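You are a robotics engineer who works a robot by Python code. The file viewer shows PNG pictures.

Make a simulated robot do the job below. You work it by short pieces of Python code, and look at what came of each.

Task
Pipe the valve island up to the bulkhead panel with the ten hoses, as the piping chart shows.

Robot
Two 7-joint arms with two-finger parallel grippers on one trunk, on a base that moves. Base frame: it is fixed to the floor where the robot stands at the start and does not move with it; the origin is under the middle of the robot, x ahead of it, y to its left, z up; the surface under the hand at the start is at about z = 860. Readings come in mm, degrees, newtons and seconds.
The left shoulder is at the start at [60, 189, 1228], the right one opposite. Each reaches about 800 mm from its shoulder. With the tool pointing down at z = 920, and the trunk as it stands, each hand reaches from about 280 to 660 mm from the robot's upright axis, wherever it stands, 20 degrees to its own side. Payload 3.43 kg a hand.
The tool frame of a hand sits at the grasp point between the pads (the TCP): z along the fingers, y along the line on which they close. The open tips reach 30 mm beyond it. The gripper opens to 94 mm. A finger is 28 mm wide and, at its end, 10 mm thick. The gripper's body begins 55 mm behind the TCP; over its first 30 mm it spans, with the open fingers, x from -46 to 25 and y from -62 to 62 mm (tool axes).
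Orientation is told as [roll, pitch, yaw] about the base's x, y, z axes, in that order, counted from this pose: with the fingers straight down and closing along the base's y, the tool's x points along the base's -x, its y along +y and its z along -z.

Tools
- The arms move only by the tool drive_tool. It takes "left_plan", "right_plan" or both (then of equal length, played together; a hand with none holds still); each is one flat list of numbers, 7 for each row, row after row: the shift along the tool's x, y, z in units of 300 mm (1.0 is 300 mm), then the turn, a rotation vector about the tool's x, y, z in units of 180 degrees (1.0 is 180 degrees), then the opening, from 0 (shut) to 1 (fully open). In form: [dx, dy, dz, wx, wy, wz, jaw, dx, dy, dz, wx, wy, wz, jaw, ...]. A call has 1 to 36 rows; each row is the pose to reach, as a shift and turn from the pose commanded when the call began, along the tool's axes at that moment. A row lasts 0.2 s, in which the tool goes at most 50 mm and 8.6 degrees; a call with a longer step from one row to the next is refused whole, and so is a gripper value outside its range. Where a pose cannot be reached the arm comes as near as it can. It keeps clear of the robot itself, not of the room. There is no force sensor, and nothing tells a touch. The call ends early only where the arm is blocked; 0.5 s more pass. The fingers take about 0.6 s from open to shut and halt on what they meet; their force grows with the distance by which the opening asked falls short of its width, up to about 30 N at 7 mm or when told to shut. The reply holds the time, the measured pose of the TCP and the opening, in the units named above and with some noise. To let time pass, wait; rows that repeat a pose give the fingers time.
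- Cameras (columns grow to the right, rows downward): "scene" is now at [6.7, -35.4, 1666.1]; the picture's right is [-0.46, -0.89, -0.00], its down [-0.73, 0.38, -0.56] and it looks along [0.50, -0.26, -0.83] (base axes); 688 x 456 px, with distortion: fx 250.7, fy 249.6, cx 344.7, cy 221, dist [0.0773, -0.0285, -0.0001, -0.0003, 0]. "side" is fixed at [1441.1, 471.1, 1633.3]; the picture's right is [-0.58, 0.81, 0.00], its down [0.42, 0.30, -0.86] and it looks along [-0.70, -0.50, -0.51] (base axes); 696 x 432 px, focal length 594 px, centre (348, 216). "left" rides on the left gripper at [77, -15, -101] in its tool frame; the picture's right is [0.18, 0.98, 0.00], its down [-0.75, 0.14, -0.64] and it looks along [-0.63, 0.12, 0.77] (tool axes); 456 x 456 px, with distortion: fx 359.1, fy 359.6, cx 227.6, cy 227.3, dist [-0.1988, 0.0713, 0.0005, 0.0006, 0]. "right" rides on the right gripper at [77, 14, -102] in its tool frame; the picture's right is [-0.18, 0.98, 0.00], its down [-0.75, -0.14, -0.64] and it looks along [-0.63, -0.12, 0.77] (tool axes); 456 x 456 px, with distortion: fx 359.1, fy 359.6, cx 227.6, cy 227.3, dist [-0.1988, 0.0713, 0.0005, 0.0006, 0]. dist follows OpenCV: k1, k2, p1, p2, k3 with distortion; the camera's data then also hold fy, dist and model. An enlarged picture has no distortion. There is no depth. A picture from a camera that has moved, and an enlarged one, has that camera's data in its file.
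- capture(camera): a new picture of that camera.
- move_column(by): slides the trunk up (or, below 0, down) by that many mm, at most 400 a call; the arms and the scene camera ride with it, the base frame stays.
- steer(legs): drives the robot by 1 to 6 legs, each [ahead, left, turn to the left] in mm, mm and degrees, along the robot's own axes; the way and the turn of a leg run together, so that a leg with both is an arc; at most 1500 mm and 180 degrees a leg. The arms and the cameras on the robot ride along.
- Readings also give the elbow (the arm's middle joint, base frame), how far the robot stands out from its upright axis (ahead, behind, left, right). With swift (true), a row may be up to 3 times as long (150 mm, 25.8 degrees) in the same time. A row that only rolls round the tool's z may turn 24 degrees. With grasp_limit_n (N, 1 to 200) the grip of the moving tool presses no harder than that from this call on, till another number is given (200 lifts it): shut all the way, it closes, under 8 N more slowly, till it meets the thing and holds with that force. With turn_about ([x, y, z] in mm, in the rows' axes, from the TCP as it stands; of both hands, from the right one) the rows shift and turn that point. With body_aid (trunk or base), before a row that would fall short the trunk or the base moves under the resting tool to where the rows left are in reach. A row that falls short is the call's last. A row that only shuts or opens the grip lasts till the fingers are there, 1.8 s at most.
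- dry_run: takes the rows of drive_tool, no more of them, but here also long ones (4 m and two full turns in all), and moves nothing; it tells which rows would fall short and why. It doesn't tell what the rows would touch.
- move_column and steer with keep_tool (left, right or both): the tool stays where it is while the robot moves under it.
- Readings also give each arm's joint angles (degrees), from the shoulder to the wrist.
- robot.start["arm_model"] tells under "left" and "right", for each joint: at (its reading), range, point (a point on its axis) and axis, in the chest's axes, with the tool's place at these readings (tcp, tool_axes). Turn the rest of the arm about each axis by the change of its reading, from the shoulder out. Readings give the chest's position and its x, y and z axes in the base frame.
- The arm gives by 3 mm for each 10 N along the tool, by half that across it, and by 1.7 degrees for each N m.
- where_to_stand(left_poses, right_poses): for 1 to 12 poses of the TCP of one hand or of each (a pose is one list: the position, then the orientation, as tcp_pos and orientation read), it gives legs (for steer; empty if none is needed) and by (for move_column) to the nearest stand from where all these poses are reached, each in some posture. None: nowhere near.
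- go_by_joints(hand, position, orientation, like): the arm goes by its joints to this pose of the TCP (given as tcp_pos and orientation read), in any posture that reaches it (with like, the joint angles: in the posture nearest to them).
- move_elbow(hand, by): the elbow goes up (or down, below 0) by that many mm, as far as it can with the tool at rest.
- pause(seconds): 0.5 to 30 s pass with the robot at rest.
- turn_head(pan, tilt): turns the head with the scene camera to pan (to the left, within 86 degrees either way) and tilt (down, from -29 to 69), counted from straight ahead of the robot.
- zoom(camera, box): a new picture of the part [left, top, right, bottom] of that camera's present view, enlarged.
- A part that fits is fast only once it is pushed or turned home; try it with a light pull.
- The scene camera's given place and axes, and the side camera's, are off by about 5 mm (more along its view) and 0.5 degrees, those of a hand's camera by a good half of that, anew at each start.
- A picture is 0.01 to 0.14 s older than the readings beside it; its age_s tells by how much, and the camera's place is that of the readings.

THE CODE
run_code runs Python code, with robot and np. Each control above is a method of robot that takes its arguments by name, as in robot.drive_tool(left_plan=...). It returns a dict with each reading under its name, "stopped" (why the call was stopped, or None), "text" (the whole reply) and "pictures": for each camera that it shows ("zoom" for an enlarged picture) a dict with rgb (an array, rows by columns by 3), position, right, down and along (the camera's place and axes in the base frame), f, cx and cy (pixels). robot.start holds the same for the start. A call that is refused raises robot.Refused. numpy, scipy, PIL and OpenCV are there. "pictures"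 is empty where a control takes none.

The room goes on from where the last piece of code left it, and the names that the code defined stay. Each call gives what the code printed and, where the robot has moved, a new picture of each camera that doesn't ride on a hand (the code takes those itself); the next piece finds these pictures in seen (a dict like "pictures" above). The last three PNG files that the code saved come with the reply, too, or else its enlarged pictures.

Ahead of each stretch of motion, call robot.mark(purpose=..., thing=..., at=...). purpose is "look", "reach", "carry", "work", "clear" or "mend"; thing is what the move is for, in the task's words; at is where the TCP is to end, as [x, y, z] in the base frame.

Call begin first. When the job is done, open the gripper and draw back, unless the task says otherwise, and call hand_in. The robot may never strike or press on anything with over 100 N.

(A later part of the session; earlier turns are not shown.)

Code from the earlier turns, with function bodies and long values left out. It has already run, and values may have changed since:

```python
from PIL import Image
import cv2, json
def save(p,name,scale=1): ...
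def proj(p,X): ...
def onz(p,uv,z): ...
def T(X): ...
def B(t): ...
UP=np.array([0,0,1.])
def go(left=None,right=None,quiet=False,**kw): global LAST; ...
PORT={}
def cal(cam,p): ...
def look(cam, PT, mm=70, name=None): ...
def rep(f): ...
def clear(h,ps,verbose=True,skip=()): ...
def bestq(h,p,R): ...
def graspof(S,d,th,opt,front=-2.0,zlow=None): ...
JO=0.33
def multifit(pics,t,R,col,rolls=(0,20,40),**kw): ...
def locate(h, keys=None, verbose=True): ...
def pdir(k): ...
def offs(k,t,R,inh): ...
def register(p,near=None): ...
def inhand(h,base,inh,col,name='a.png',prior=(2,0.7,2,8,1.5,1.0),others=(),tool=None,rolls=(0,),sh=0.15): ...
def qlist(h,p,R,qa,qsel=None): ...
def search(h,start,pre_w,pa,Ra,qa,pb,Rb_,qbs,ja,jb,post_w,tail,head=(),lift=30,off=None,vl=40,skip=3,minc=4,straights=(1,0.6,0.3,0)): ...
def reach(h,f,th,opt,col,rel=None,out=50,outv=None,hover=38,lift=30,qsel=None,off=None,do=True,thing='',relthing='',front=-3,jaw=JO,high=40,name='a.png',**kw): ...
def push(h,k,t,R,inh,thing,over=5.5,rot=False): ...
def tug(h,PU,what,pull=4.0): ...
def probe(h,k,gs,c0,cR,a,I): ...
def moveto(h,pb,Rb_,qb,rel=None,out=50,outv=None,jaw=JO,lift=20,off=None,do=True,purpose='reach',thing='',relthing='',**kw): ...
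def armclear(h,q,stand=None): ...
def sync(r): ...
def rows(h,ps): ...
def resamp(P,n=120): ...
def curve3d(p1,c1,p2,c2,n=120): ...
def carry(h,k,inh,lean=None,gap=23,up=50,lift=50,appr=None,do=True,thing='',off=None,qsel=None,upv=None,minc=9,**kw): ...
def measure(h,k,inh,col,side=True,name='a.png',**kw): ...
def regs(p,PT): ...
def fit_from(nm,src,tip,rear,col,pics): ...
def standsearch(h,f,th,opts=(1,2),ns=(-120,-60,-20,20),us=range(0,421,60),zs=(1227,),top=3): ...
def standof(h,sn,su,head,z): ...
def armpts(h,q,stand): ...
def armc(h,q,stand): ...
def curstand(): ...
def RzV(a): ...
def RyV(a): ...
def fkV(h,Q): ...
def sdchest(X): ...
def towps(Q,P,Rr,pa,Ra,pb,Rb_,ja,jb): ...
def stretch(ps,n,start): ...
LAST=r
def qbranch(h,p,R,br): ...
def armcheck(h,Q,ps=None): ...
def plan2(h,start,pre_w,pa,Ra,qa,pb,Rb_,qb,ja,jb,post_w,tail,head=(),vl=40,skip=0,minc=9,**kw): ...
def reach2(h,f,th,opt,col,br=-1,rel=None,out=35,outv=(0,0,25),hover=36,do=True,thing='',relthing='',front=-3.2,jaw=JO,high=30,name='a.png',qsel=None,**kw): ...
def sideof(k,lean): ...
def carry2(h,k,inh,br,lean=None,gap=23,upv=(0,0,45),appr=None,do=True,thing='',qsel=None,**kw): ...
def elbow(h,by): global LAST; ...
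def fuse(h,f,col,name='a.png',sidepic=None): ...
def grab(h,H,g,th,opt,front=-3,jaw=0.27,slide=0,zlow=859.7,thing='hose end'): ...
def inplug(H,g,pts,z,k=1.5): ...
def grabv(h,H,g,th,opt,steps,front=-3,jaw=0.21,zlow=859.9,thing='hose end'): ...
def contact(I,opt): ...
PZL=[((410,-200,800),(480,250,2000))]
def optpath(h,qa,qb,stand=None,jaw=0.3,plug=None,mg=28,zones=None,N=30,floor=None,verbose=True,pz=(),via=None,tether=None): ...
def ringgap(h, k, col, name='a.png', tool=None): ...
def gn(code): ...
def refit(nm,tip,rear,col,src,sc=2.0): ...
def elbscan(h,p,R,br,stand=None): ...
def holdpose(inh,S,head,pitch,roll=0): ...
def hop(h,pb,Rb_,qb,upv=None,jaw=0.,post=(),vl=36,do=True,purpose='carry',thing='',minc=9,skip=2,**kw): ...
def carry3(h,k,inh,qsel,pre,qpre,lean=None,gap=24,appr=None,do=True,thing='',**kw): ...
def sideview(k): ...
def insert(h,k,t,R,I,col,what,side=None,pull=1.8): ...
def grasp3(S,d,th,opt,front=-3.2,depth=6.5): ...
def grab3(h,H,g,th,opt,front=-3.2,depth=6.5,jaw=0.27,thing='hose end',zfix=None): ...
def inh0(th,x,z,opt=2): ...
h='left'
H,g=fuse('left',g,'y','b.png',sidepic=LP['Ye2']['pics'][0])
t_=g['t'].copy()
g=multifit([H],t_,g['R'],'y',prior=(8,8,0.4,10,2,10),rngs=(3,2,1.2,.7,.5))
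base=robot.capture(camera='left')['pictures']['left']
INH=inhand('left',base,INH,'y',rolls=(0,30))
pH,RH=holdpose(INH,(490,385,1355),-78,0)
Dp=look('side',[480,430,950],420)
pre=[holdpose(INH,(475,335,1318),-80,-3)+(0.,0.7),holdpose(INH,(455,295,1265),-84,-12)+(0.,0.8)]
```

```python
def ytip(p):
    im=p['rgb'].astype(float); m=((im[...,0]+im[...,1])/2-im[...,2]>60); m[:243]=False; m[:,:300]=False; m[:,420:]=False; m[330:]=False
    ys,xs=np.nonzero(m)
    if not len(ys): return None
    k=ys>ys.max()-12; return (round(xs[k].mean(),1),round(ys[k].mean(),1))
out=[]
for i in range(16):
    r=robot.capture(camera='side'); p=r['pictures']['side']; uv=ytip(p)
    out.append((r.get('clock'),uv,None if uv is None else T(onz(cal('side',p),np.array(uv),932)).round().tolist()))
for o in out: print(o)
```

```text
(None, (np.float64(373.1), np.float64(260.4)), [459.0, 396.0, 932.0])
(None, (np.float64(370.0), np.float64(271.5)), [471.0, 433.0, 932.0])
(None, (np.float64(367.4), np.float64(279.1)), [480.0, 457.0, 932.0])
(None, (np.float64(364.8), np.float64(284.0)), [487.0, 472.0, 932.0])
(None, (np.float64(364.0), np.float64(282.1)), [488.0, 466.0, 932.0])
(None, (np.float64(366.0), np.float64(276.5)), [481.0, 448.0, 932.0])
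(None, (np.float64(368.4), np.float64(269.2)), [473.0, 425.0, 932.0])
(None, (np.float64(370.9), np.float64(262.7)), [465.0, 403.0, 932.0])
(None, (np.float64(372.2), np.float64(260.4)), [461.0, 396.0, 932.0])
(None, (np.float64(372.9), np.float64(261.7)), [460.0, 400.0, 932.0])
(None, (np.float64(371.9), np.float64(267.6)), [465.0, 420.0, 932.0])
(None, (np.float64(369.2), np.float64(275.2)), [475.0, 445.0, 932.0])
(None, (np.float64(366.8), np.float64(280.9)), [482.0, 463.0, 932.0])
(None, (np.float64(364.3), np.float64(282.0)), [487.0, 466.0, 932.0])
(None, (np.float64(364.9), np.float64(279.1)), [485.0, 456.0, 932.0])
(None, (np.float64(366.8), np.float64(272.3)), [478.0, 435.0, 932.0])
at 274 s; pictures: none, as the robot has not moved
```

```python
pre=[holdpose(INH,(478,345,1312),-80,-3)+(0.,0.7),holdpose(INH,(458,300,1258),-84,-12)+(0.,0.8)]
ok=carry3('left','B1',INH,[-35,15,80,72,-92,44,-20],pre,[62,5,40,70,-137,-75,72],lean=180,appr=[(-8,8,60)],pz=PZL,via=[(0.35,(385,225,1170),(0.1,0.1,0.05))],thing='OUTFEED B hose to valve port OUTFEED B')
if ok is True:
    t,R,I=measure('left','B1',INH,'y'); contact(I,2)
    Dp=look('side',[400,250,900],330); save(Dp,'b.png',2)
    b=robot.capture(camera='left')['pictures']['left']; save(b,'c.png',2)
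```

```text
to [(10, [-36, 24, 77, 71, -91, 45, -10]), (7, [-36, 18, 86, 63, 93, -45, 164])]
  cost 292 {'zone1': (9, 30)} limits 10.0
 qa [  55.   -2.   40.   77. -145.  -70.   73.] qb [-37.   9.  76.  83. -86.  45. -16.] 28 {} 
  every row is in reach
[[482.0, 413.0, 1376.0], [470.0, 369.0, 1331.0], [447.0, 314.0, 1275.0], [406.0, 255.0, 1208.0], [380.0, 198.0, 1149.0], [357.0, 152.0, 1110.0], [321.0, 123.0, 1078.0], [272.0, 102.0, 1039.0], [256.0, 94.0, 991.0], [259.0, 90.0, 963.0]]
left T [260.06  90.09 962.3 ] err(T) [ 0.75 -0.18 -0.48] rot [-0.1   0.03 -0.1 ] w 13.6 q [-35.7, 46.3, 39.2, 100.5, -105.1, 46.5, 9.4] t 283.0
ports [('A2', 0.6), ('B2', 0.8)] corr T [ 0.05  0.2  -0.67] [ 0.01 -0.   -0.04] res [0.2, 0.1, -0.1, -0.1]
registered side 1 [0.07 0.01] [0. 0.]
in hand [-6.33 -0.01 41.51] theta 44.2 yaw 0.2 tip [-16.37   0.03  51.27] sd [0.22 0.15 0.1  1.97 0.23 0.33] [52, 111] rms 0.62 [[0.1, 0.1]]
tip - port (T) [0.82 0.01 8.55] gap of shoulder 22.65 tilt [-0.62 -1.04  0.01]
axis above low corner 5.7, low corner at -22.4, contact to -16.5, front corner -2.7
at 283 s; pictures: scene, side, a.png, b.png, c.png
```

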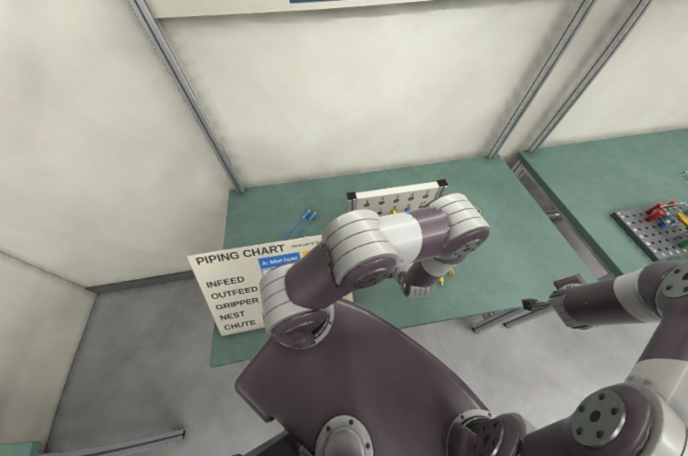

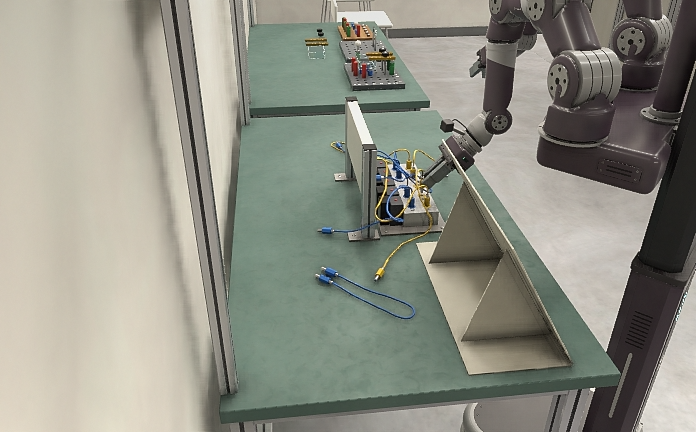

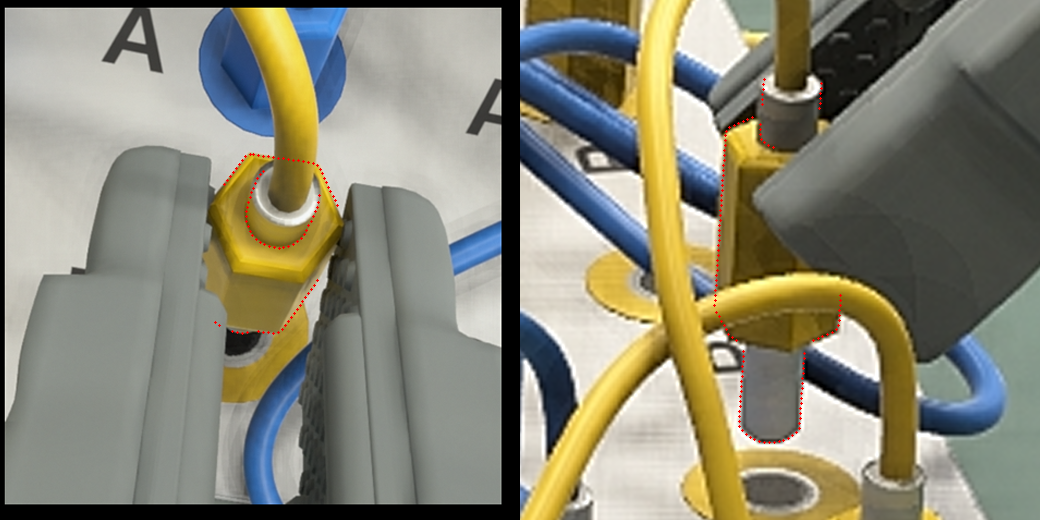

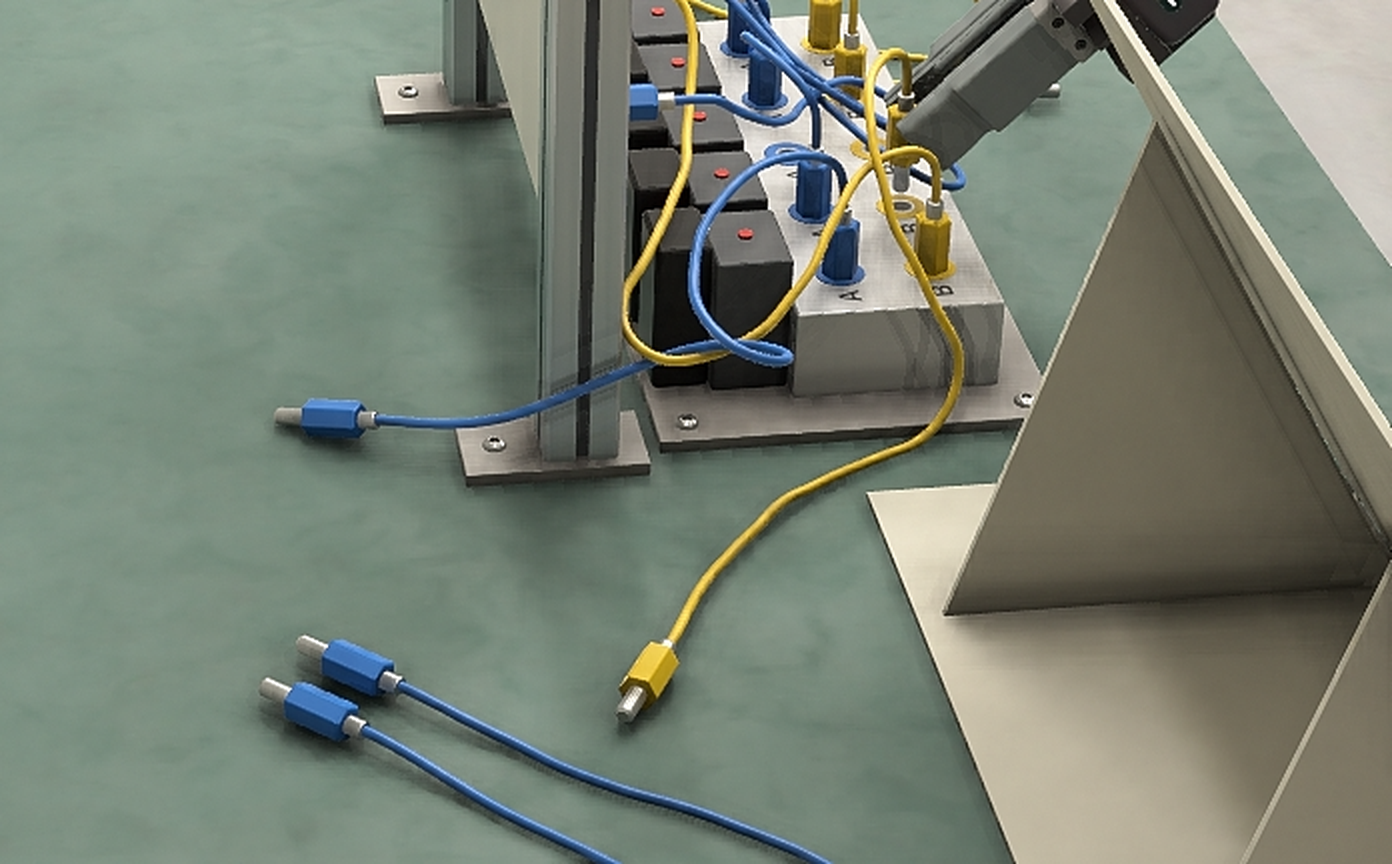

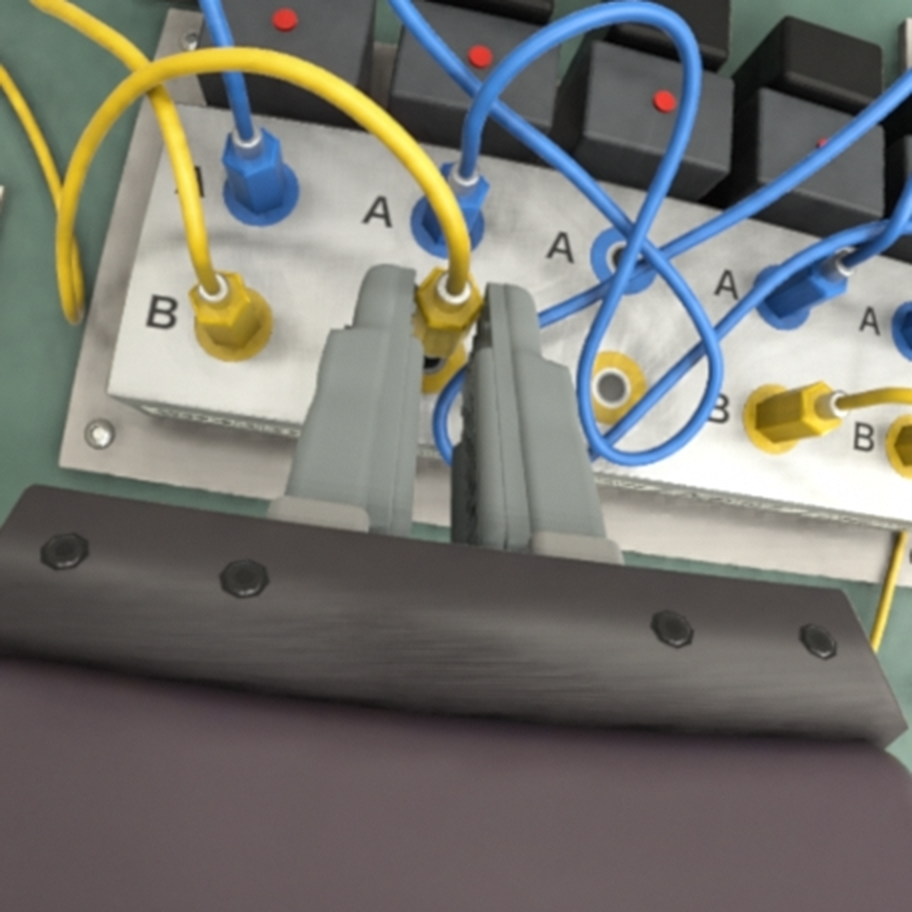

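```python
Hc=cal('left',b); Ds=register(look('side',PORT['B1']+[-10,-20,10]),PORT['B1']); save(Ds,'a.png',2)
for uv in ((545,318),(462,375),(445,400),(440,430),(448,460),(600,455)):
    X=[T(onz(Hc,np.array(uv)/2,z)) for z in (907,915,925,935)]
    print(uv,[(x-PORT['B1']).round(0).tolist() for x in X],[ (proj(Ds,B(x))[0]*2).round().tolist() for x in X])
```

```text
registered side 1 [0.06 0.01] [0. 0.]
(545, 318) [[16.0, -30.0, 2.0], [13.0, -28.0, 10.0], [10.0, -26.0, 20.0], [7.0, -23.0, 30.0]] [[576.0, 461.0], [592.0, 432.0], [612.0, 395.0], [632.0, 357.0]]
(462, 375) [[-4.0, -9.0, 2.0], [-6.0, -8.0, 10.0], [-8.0, -7.0, 20.0], [-10.0, -6.0, 30.0]] [[688.0, 501.0], [699.0, 470.0], [714.0, 431.0], [729.0, 391.0]]
(445, 400) [[-11.0, -6.0, 2.0], [-13.0, -5.0, 10.0], [-14.0, -4.0, 20.0], [-16.0, -3.0, 30.0]] [[726.0, 507.0], [736.0, 476.0], [749.0, 436.0], [761.0, 396.0]]
(440, 430) [[-19.0, -6.0, 2.0], [-20.0, -5.0, 10.0], [-22.0, -4.0, 20.0], [-23.0, -3.0, 30.0]] [[763.0, 505.0], [772.0, 474.0], [782.0, 434.0], [793.0, 394.0]]
(448, 460) [[-27.0, -9.0, 2.0], [-28.0, -8.0, 10.0], [-28.0, -7.0, 20.0], [-29.0, -6.0, 30.0]] [[794.0, 496.0], [801.0, 465.0], [810.0, 426.0], [820.0, 387.0]]
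(600, 455) [[-19.0, -50.0, 2.0], [-20.0, -47.0, 10.0], [-21.0, -44.0, 20.0], [-23.0, -40.0, 30.0]] [[713.0, 408.0], [723.0, 381.0], [736.0, 347.0], [750.0, 313.0]]
at 283 s; pictures: a.png
```

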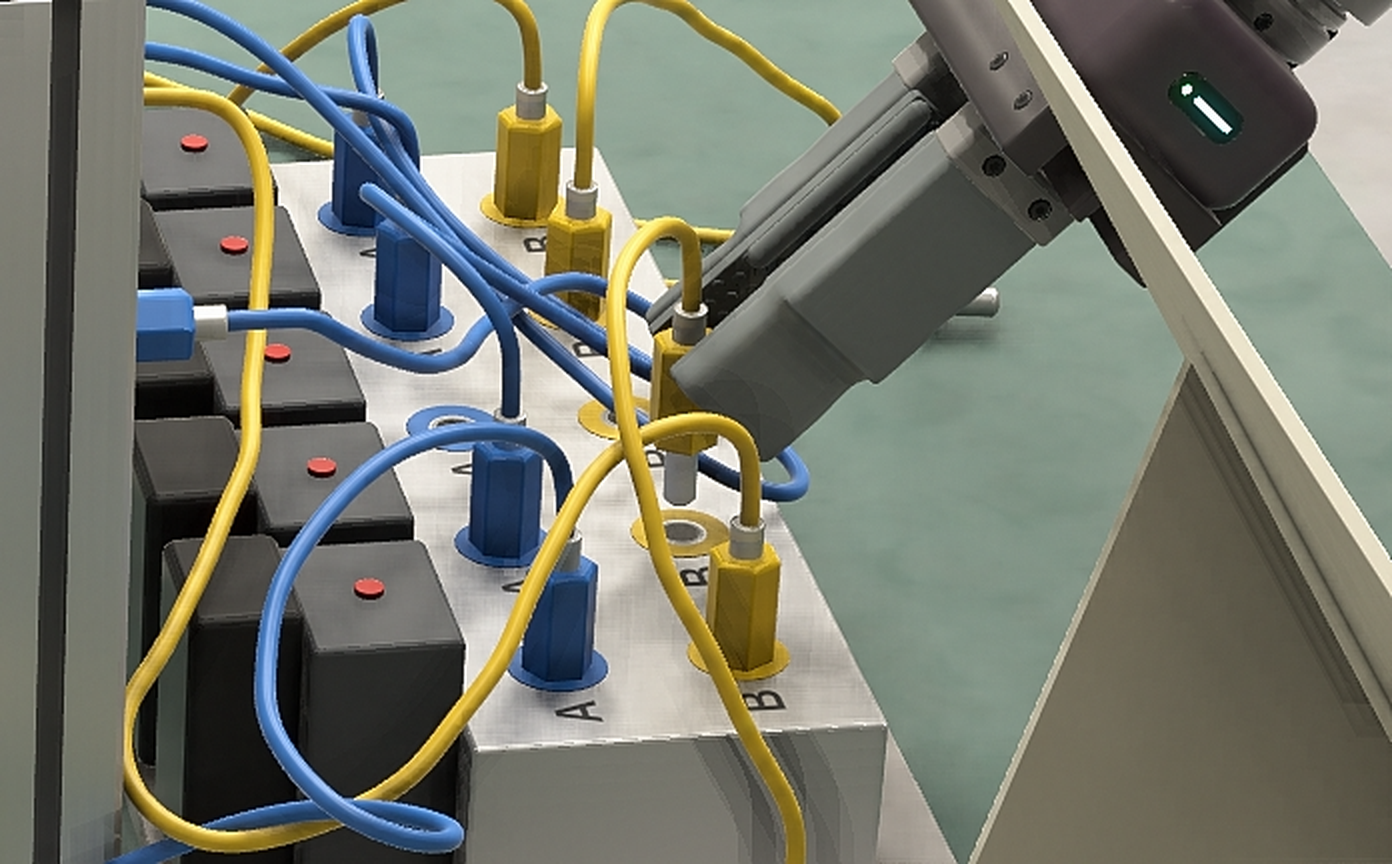

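```python
PU=insert('left','B1',t,R,I,'y','OUTFEED B hose into valve port OUTFEED B')
print({k:v for k,v in PU.items() if k in('gap','gap0','mv','fail')})
Dp=look('side',[440,350,866],160); save(Dp,'b.png',2)
```

```text
ports [('B1', 0.3), ('A2', 0.6), ('B2', 0.8)] corr T [ 0.06  0.22 -0.15] [ 0.   -0.01 -0.03] res [0.1, 0.1, 0.2, -0.0, -0.1, -0.0]
in hand [-7.01  0.02 42.73] theta 43.9 yaw 0.2 tip [-17.09   0.06  52.45] sd [1.32 0.22 0.39 1.96 0.47 0.41] [59] rms 0.73 []
tip - port (T) [ 0.36 -0.26  2.53] gap of shoulder 16.63 tilt [-0.23  0.02  0.  ]
halfway lag 1.2
home lag 5.9 w 13.6
ports [('A2', 0.5), ('B2', 0.9)] corr T [-0.08 -0.14 -0.23] [ 0.    0.   -0.01] res [0.0, 0.1, -0.0, -0.0]
in hand [-5.42 -0.26 42.41] theta 41.8 yaw -1.3 tip [-15.84  -0.58  51.74] sd [1.52 0.2  0.44 2.36 0.4  0.34] [54] rms 0.93 []
tip - port (T) [  0.69   0.69 -12.92] gap of shoulder 1.18 tilt [-1.29  1.3   0.03]
GAP 1.18 (with the earlier in-hand pose 0.45)
NOT HOME?
{'gap': np.float64(1.1757725451666374), 'gap0': np.float64(0.453518557718553)}
at 286 s; pictures: scene, side, a.png, b.png
```

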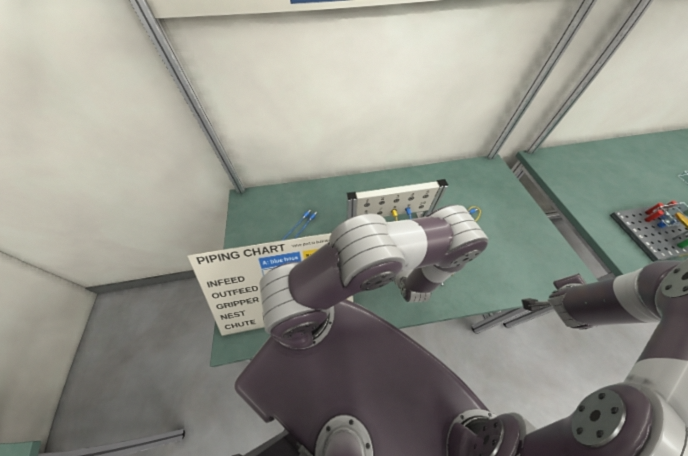

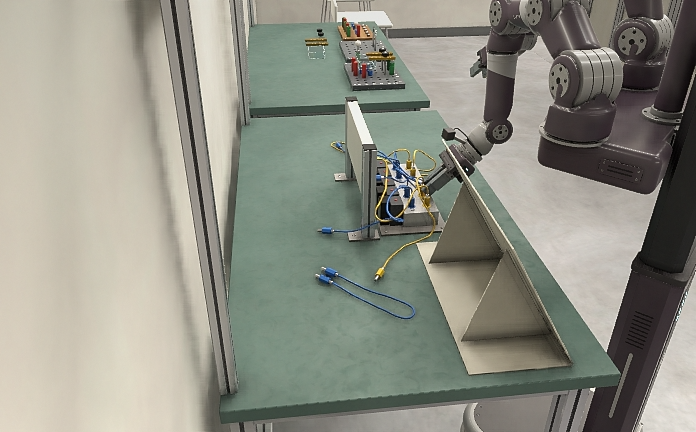

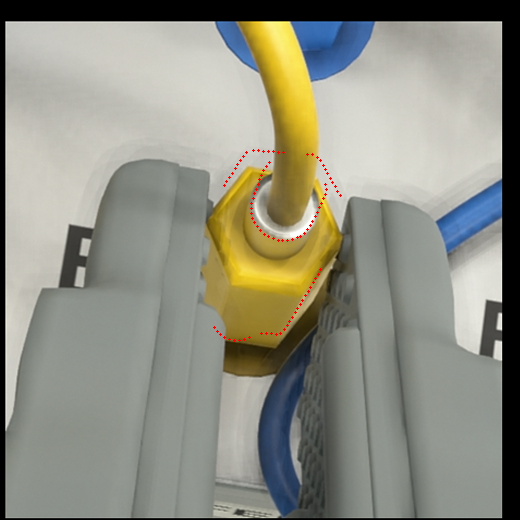

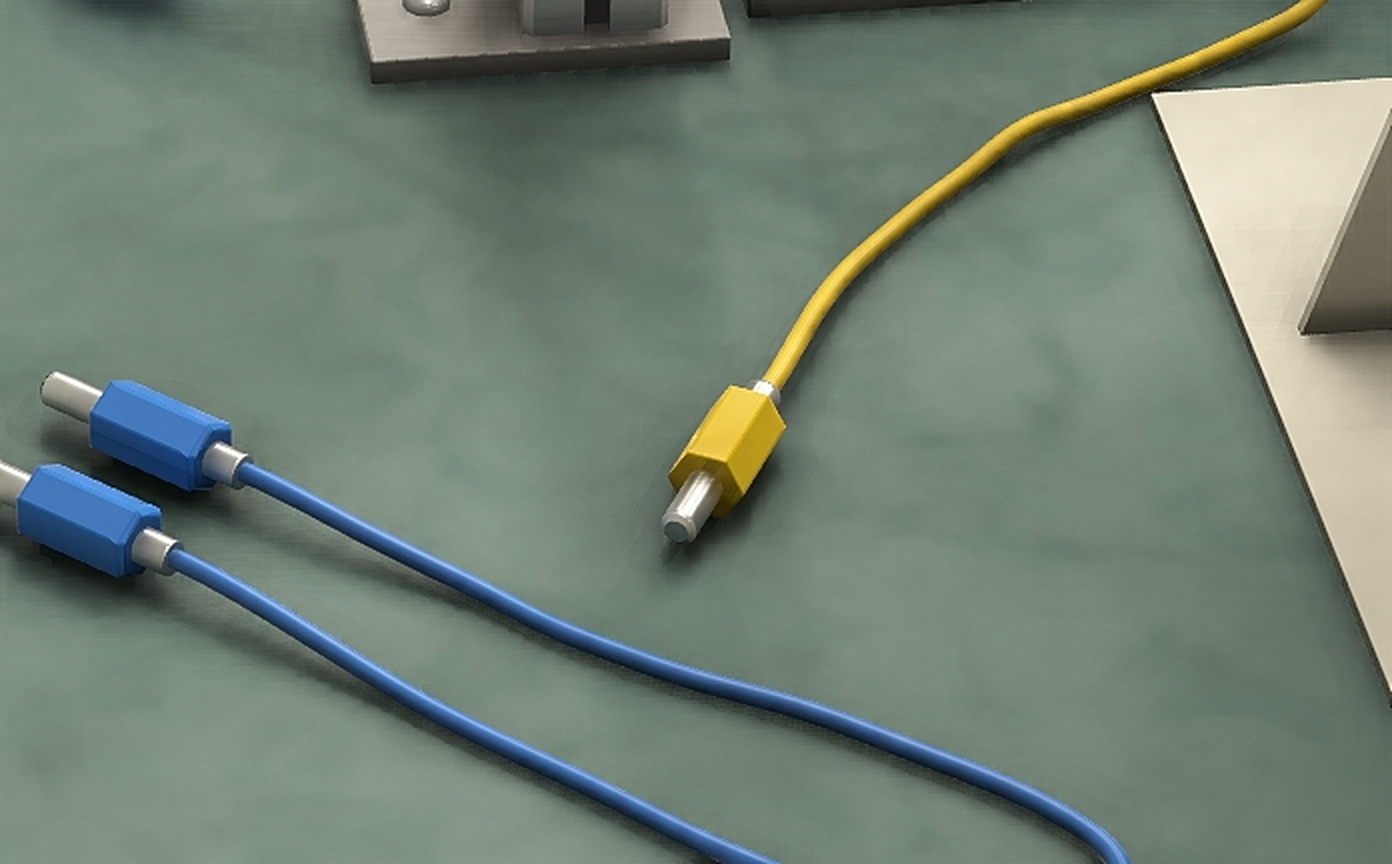

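```python
Ds=look('side',PORT['B1']+[0,0,10]); uv=proj(Ds,B(PORT['B1']))[0]; print(uv)
im=Ds['rgb']; x0,y0=int(uv[0]),int(uv[1]); Image.fromarray(im[max(0,y0-110):y0+50,x0-90:x0+90]).resize((1080,960),Image.LANCZOS).save('b.png')
t,R,base=locate('left'); I3=inhand('left',base,PU['I'],'y',others=[Ds],tool=(t,R),sh=0.3,rolls=(0,10,-10)); offs('B1',t,R,I3); contact(I3,2); offs('B1',t,R,I)
```

```text
[351.68 241.77]
ports [('A2', 0.5), ('B2', 0.9)] corr T [-0.08 -0.14 -0.22] [ 0.    0.   -0.01] res [0.0, 0.1, -0.0, -0.0]
in hand [-6.07 -0.22 41.62] theta 45.1 yaw -0.1 tip [-15.96  -0.25  51.53] sd [0.36 0.16 0.14 1.59 0.27 0.37] [63, 87] rms 0.84 [[0.3, 0.2]]
tip - port (T) [  0.46   0.36 -12.85] gap of shoulder 1.24 tilt [1.94 0.19 0.03]
axis above low corner 5.8, low corner at -22.2, contact to -16.4, front corner -2.8
tip - port (T) [ -0.     0.07 -12.97] gap of shoulder 1.12 tilt [ 1.07 -0.15  0.01]
at 286 s; pictures: b.png, a.png
```

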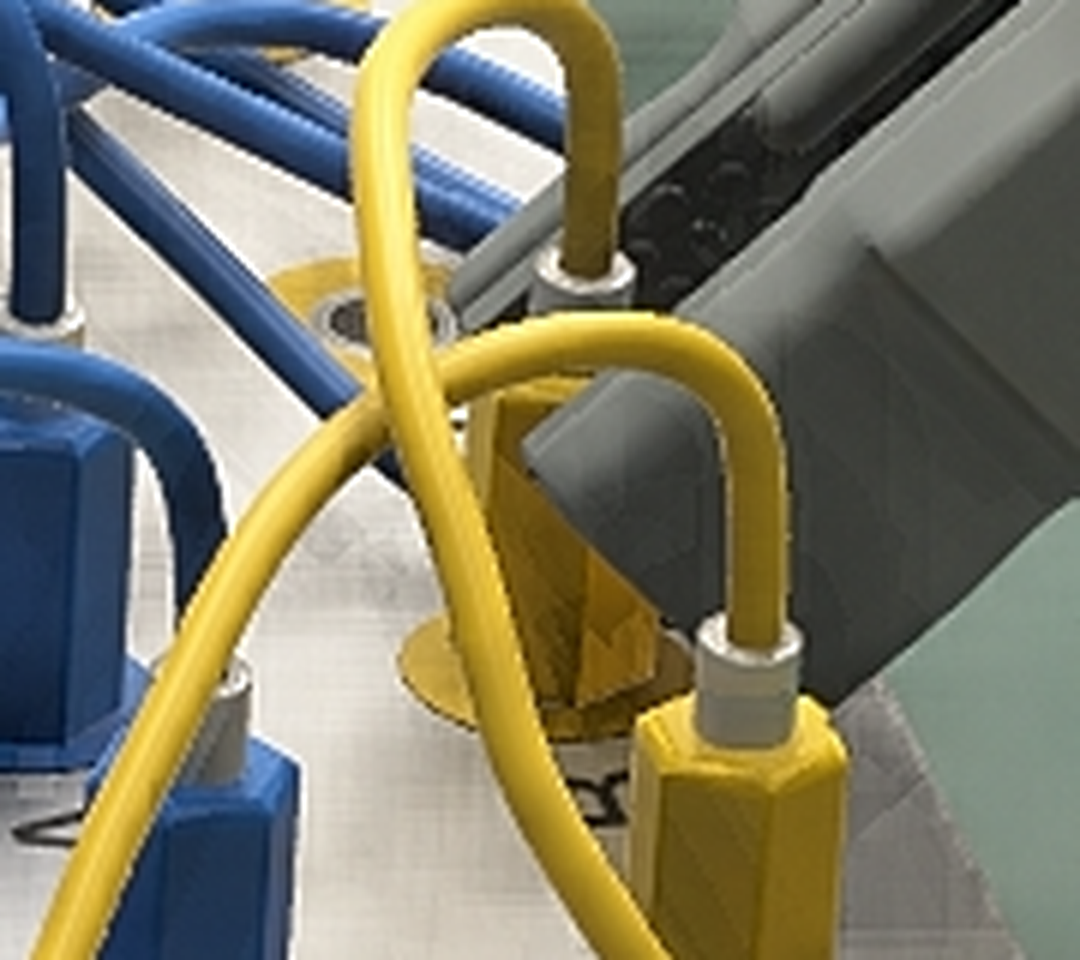

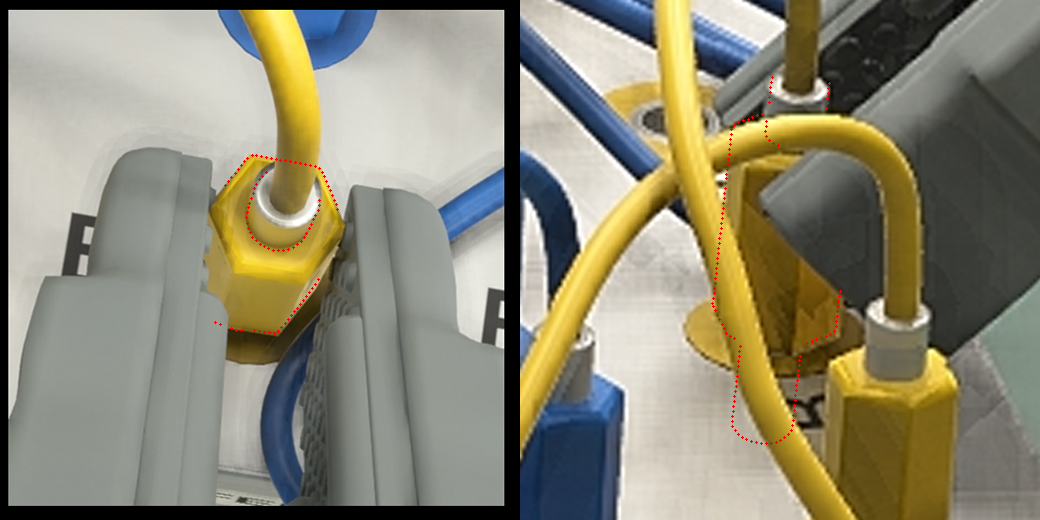

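```python
def repress(h,k,PU,I,col,what,gap,back=3.0,deeper=1.5,side=True):
    a=pdir(k); c0,cR=PU['c0'],PU['cR']; s_=cR[:,2]-a*(cR[:,2]@a); s_/=np.linalg.norm(s_)
    c1=c0-a*gap; c2=c1-a*back+s_*deeper
    robot.mark(purpose='mend',thing='regrip higher and press '+what,at=(c2+a*gap).tolist())
    go(quiet=True,**{h:[(c1,cR,0.),(c1,cR,0.21),(c2,cR,0.21),(c2,cR,0.)]})
    go(quiet=True,**{h:[(c2+a*3.5,cR,0.),(c2+a*(gap+6),cR,0.)]})
    I1=(I[0]-cR.T@(c2-c1),I[1]); t,R,base=locate(h); oth=[look('side',PORT[k]+[0,0,10])] if side else []
    I2=inhand(h,base,I1,col,others=oth,tool=(t,R),sh=0.3); offs(k,t,R,I2); contact(I2,2)
    P2=dict(PU); P2.update(c0=c2+a*gap,t=t,R=R,I=I2,gap=-(t+R@I2[0]-B(PORT[k]))@a); return P2
PU=repress('left','B1',PU,I3,'y','OUTFEED B hose plug in its valve port',1.2)
if PU['gap']<0.45: PU=tug('left',PU,'OUTFEED B hose in its valve port',1.8)
```

```text
ports [('A2', 0.8), ('B2', 0.9)] corr T [-0.06 -0.38 -0.6 ] [ 0.   -0.01 -0.07] res [0.2, 0.1, -0.1, -0.1]
in hand [-10.03  -0.34  44.71] theta 45.0 yaw -0.9 tip [-19.93  -0.57  54.61] sd [0.4  0.14 0.15 1.71 0.33 0.32] [71, 95] rms 0.92 [[-0.1, -0.1]]
tip - port (T) [  0.86   0.14 -16.05] gap of shoulder -1.95 tilt [1.61 1.22 0.04]
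axis above low corner 6.4, low corner at -27.2, contact to -20.8, front corner -7.8
pull: moved out 0.42 lag 2.1
at 289 s; pictures: scene, side, a.png
```

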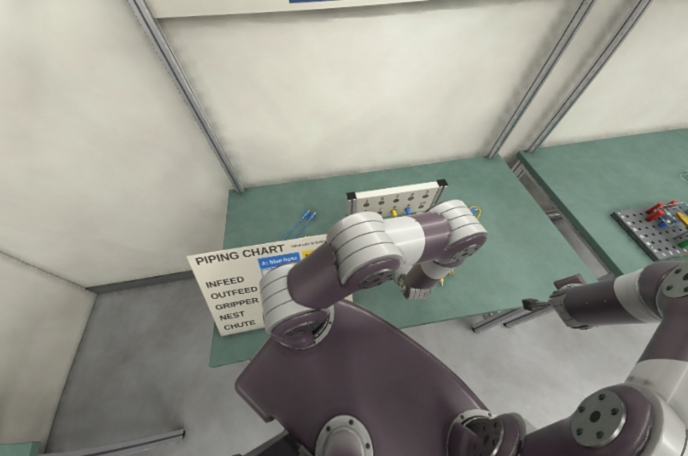

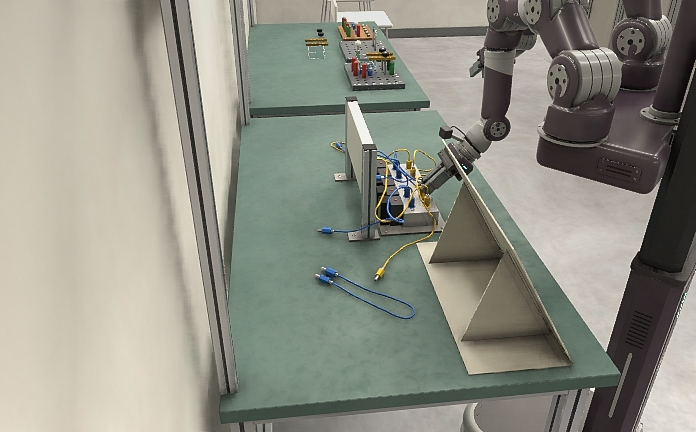

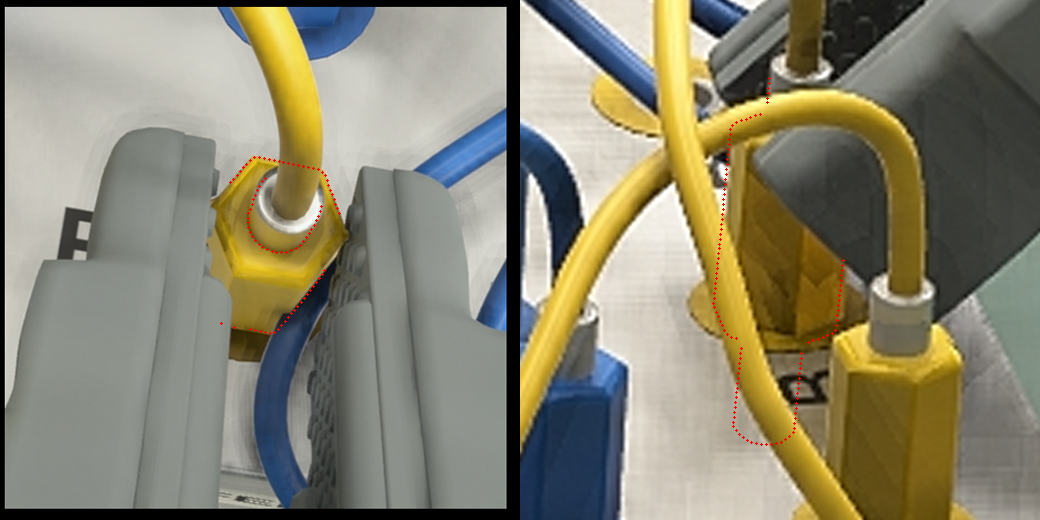

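```python
Ds2=look('side',PORT['B1']+[0,0,10])
def crop(p,k,w=60,up=70,dn=30,s=6):
    uv=proj(p,B(PORT[k]))[0]; M=np.array([[s,0,w*s-s*uv[0]],[0,s,up*s-s*uv[1]]],float); return cv2.warpAffine(p['rgb'],M,(2*w*s,(up+dn)*s),flags=cv2.INTER_CUBIC)
Image.fromarray(np.hstack([crop(Ds,'B1',40,40,25,8),crop(Ds2,'B1',40,40,25,8)])).save('a.png')
f=refit('Ye1',(678,530),(768,385),'y',Dp)
for th in (30,20):
    gp,gR=graspof(f['t'],f['R'][:,0],th,2,front=-3.4); print(bestq('left',gp,gR)); elbscan('left',gp,gR,-1); elbscan('left',gp,gR,1); clear('left',[(gp+UP*z,gR,JO) for z in (3,40,80)])
```

```text
Ye1 shoulder T [442.21 364.21 865.83] head 60.0 pitch 0.4 roll 54.3 sd [1.65 1.27 0.63 2.35 0.38 0.74] sh [[0.0, 0.0]] [147] rms 0.62
[(19, [24, 37, 75, 54, -75, 31, 152]), (48, [24, 50, 46, 79, 88, -30, -8])]
{0: (11, 13), 15: (11, 29), 30: (11, 40), 45: (11, 48), 60: (4, 31), 75: (-6, 16), 90: (-15, 3)}
{45: (11, 0), 60: (4, 12), 75: (-6, 16), 90: (-15, 3)}
clearance<25: {('table', 'tip'): (3.5, 0), ('panel', 'cam'): (23.5, 0), ('panel', 'wrist'): (12.5, 0), ('chart', 'body'): (18.6, 0), ('chart', 'wrist'): (20.3, 0)}
[(27, [30, 39, 64, 65, -72, 20, 145]), (49, [30, 48, 46, 80, 92, -19, -18])]
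{0: (25, 11), 15: (25, 28), 30: (25, 39), 45: (24, 43), 60: (20, 31), 75: (10, 16), 90: (0, 3)}
{45: (24, 16), 60: (20, 27), 75: (10, 16), 90: (0, 3)}
clearance<25: {('table', 'tip'): (3.5, 0), ('panel', 'cam'): (20.8, 2)}
at 289 s; pictures: a.png
```

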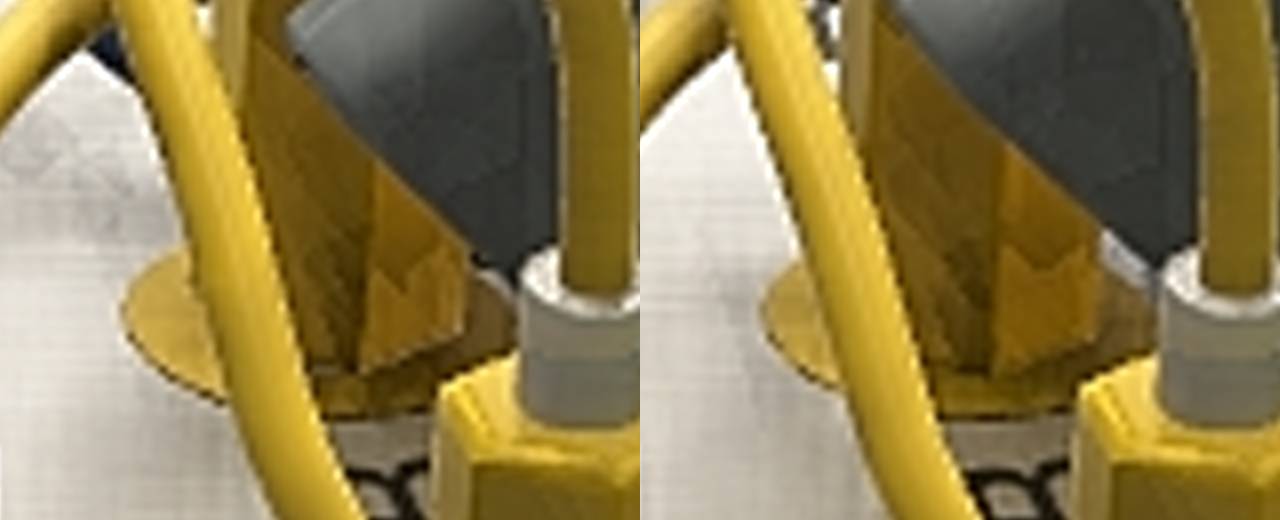

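```python
def rehome(h,PU,what,over=6):
    c0,cR,a=PU['c0'],PU['cR'],PU['a']; robot.mark(purpose='work',thing='press '+what+' home again',at=c0.tolist())
    go(quiet=True,**{h:[(c0+a*2,cR,0.),(c0+a*over,cR,0.)]}); PU['rel']=(c0+a*1.0,cR); return PU
PU=rehome('left',PU,'OUTFEED B hose plug',6.5)
Ds3=look('side',PORT['B1']+[0,0,10])
Image.fromarray(np.hstack([crop(Ds2,'B1',40,40,25,8),crop(Ds3,'B1',40,40,25,8)])).save('a.png')
reach2('left',f,18,2,'y',br=-1,rel=PU['rel'],out=35,outv=(0,0,50),via=[(0.55,(375,240,1150),(0.1,0.1,0.05))],do=False,front=-3.4)
reach2('left',f,18,2,'y',br=1,rel=PU['rel'],out=35,outv=(0,0,50),via=[(0.55,(375,240,1150),(0.1,0.1,0.05))],do=False,front=-3.4)
```

```text
cost 726 {'panel': (22, 30), 'zone0': (22, 0)} limits 9.0
 qa [-41.  38.  35. 109. -95.  46.   2.] qb [ 31.  38.  41.  91. 105. -18. -33.] 39 {('chart', 'cam'): (21.2, 27), ('panel', 'cam'): (20.9, 35)} 
  every row is in reach
[[256.0, 90.0, 952.0], [245.0, 98.0, 1024.0], [270.0, 122.0, 1042.0], [292.0, 143.0, 1057.0], [315.0, 161.0, 1069.0], [338.0, 181.0, 1082.0], [359.0, 206.0, 1096.0], [376.0, 232.0, 1110.0], [391.0, 257.0, 1119.0], [413.0, 280.0, 1115.0], [441.0, 303.0, 1088.0], [453.0, 326.0, 1026.0], [431.0, 341.0, 950.0]]
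  cost 638 {'panel': (19, 30), 'zone0': (22, 0)} limits 9.0
 qa [-41.  38.  35. 109. -95.  46.   2.] qb [ 31.  31.  54.  81. -63.  19. 136.] 37 {('chart', 'cam'): (20.1, 25), ('panel', 'cam'): (20.9, 33)} 
  every row is in reach
[[256.0, 90.0, 952.0], [245.0, 100.0, 1023.0], [269.0, 126.0, 1039.0], [293.0, 150.0, 1052.0], [317.0, 172.0, 1065.0], [341.0, 196.0, 1080.0], [363.0, 223.0, 1098.0], [381.0, 253.0, 1116.0], [399.0, 280.0, 1124.0], [422.0, 306.0, 1110.0], [439.0, 326.0, 1059.0], [435.0, 340.0, 980.0], [429.0, 342.0, 929.0]]
at 290 s; pictures: scene, side, a.png
```

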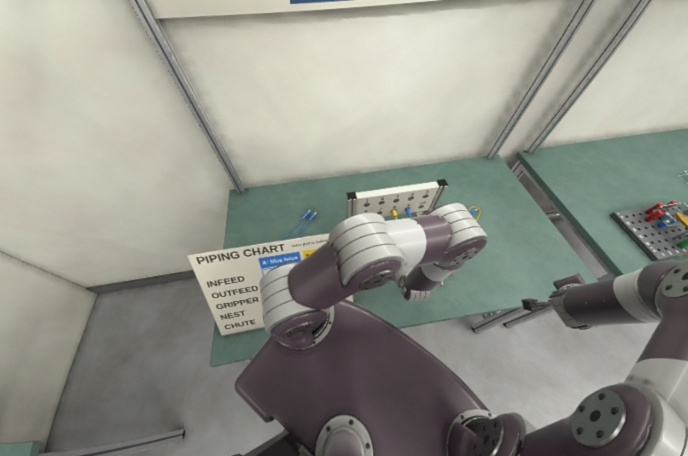

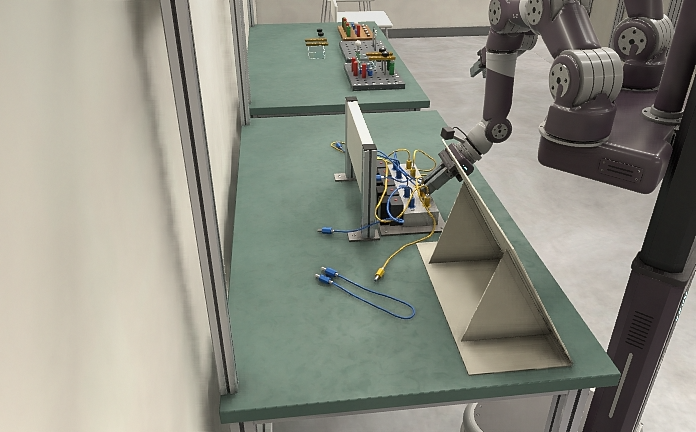

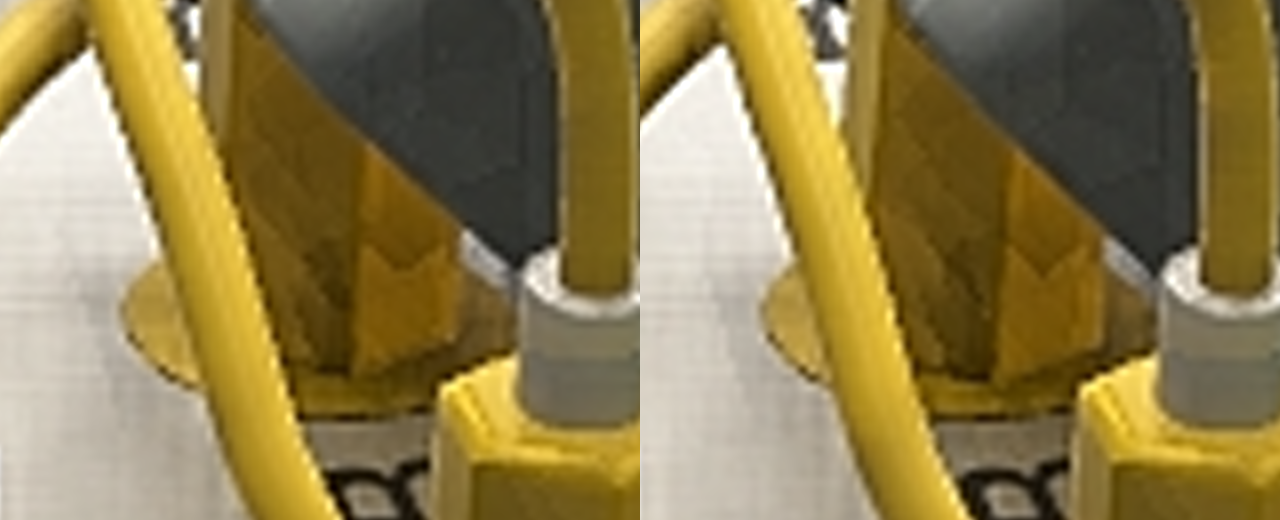

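```python
H,g=reach2('left',f,18,2,'y',br=1,rel=PU['rel'],out=35,outv=(0,0,50),via=[(0.55,(375,240,1150),(0.1,0.1,0.05))],front=-3.4,thing='free end of the OUTFEED B hose',relthing='OUTFEED B hose at its valve port')
H,g=fuse('left',g,'y','b.png',sidepic=f['pics'][0])
Sv=look('scene',[305,70,930],200); save(Sv,'c.png',2)
```

```text
cost 638 {'panel': (19, 30), 'zone0': (22, 0)} limits 9.0
 qa [-41.  38.  35. 109. -95.  46.   2.] qb [ 31.  31.  54.  81. -63.  19. 136.] 37 {('chart', 'cam'): (20.1, 25), ('panel', 'cam'): (20.9, 33)} 
  every row is in reach
[[256.0, 90.0, 952.0], [245.0, 100.0, 1023.0], [269.0, 126.0, 1039.0], [293.0, 150.0, 1052.0], [317.0, 172.0, 1065.0], [341.0, 196.0, 1080.0], [363.0, 223.0, 1098.0], [381.0, 253.0, 1116.0], [399.0, 280.0, 1124.0], [422.0, 306.0, 1110.0], [439.0, 326.0, 1059.0], [435.0, 340.0, 980.0], [429.0, 342.0, 929.0]]
left T [ 364.27  223.38 1097.1 ] err(T) [ 1.19 -0.1  -0.75] rot [-0.08  0.1   0.15] w 28.8 q [-1.0, 19.2, 32.3, 110.3, -61.6, 38.0, 45.3] t 294.8
left T [431.96 341.96 928.2 ] err(T) [ 2.56 -0.08 -1.07] rot [ 0.22 -0.02 -0.06] w 30.7 q [30.8, 33.3, 61.8, 70.9, -63.7, 19.5, 135.9] t 298.9
arm clearance 34
shoulder T [438.74 358.78 870.8 ] head 60.1 pitch -2.7 roll 68.3 sd [0.75 0.71 0.3  2.91 0.26 0.47] sh [[0.0, -0.0]] [168] rms 0.63
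shoulder T [440.7  363.57 865.65] head 59.6 pitch 0.1 roll 71.6 sd [0.43 0.42 0.08 1.76 0.18 0.37] sh [[-0.0, -0.0], [1.3, -0.3]] [174, 149] rms 0.73
at 299 s; pictures: scene, side, a.png, b.png, c.png
```

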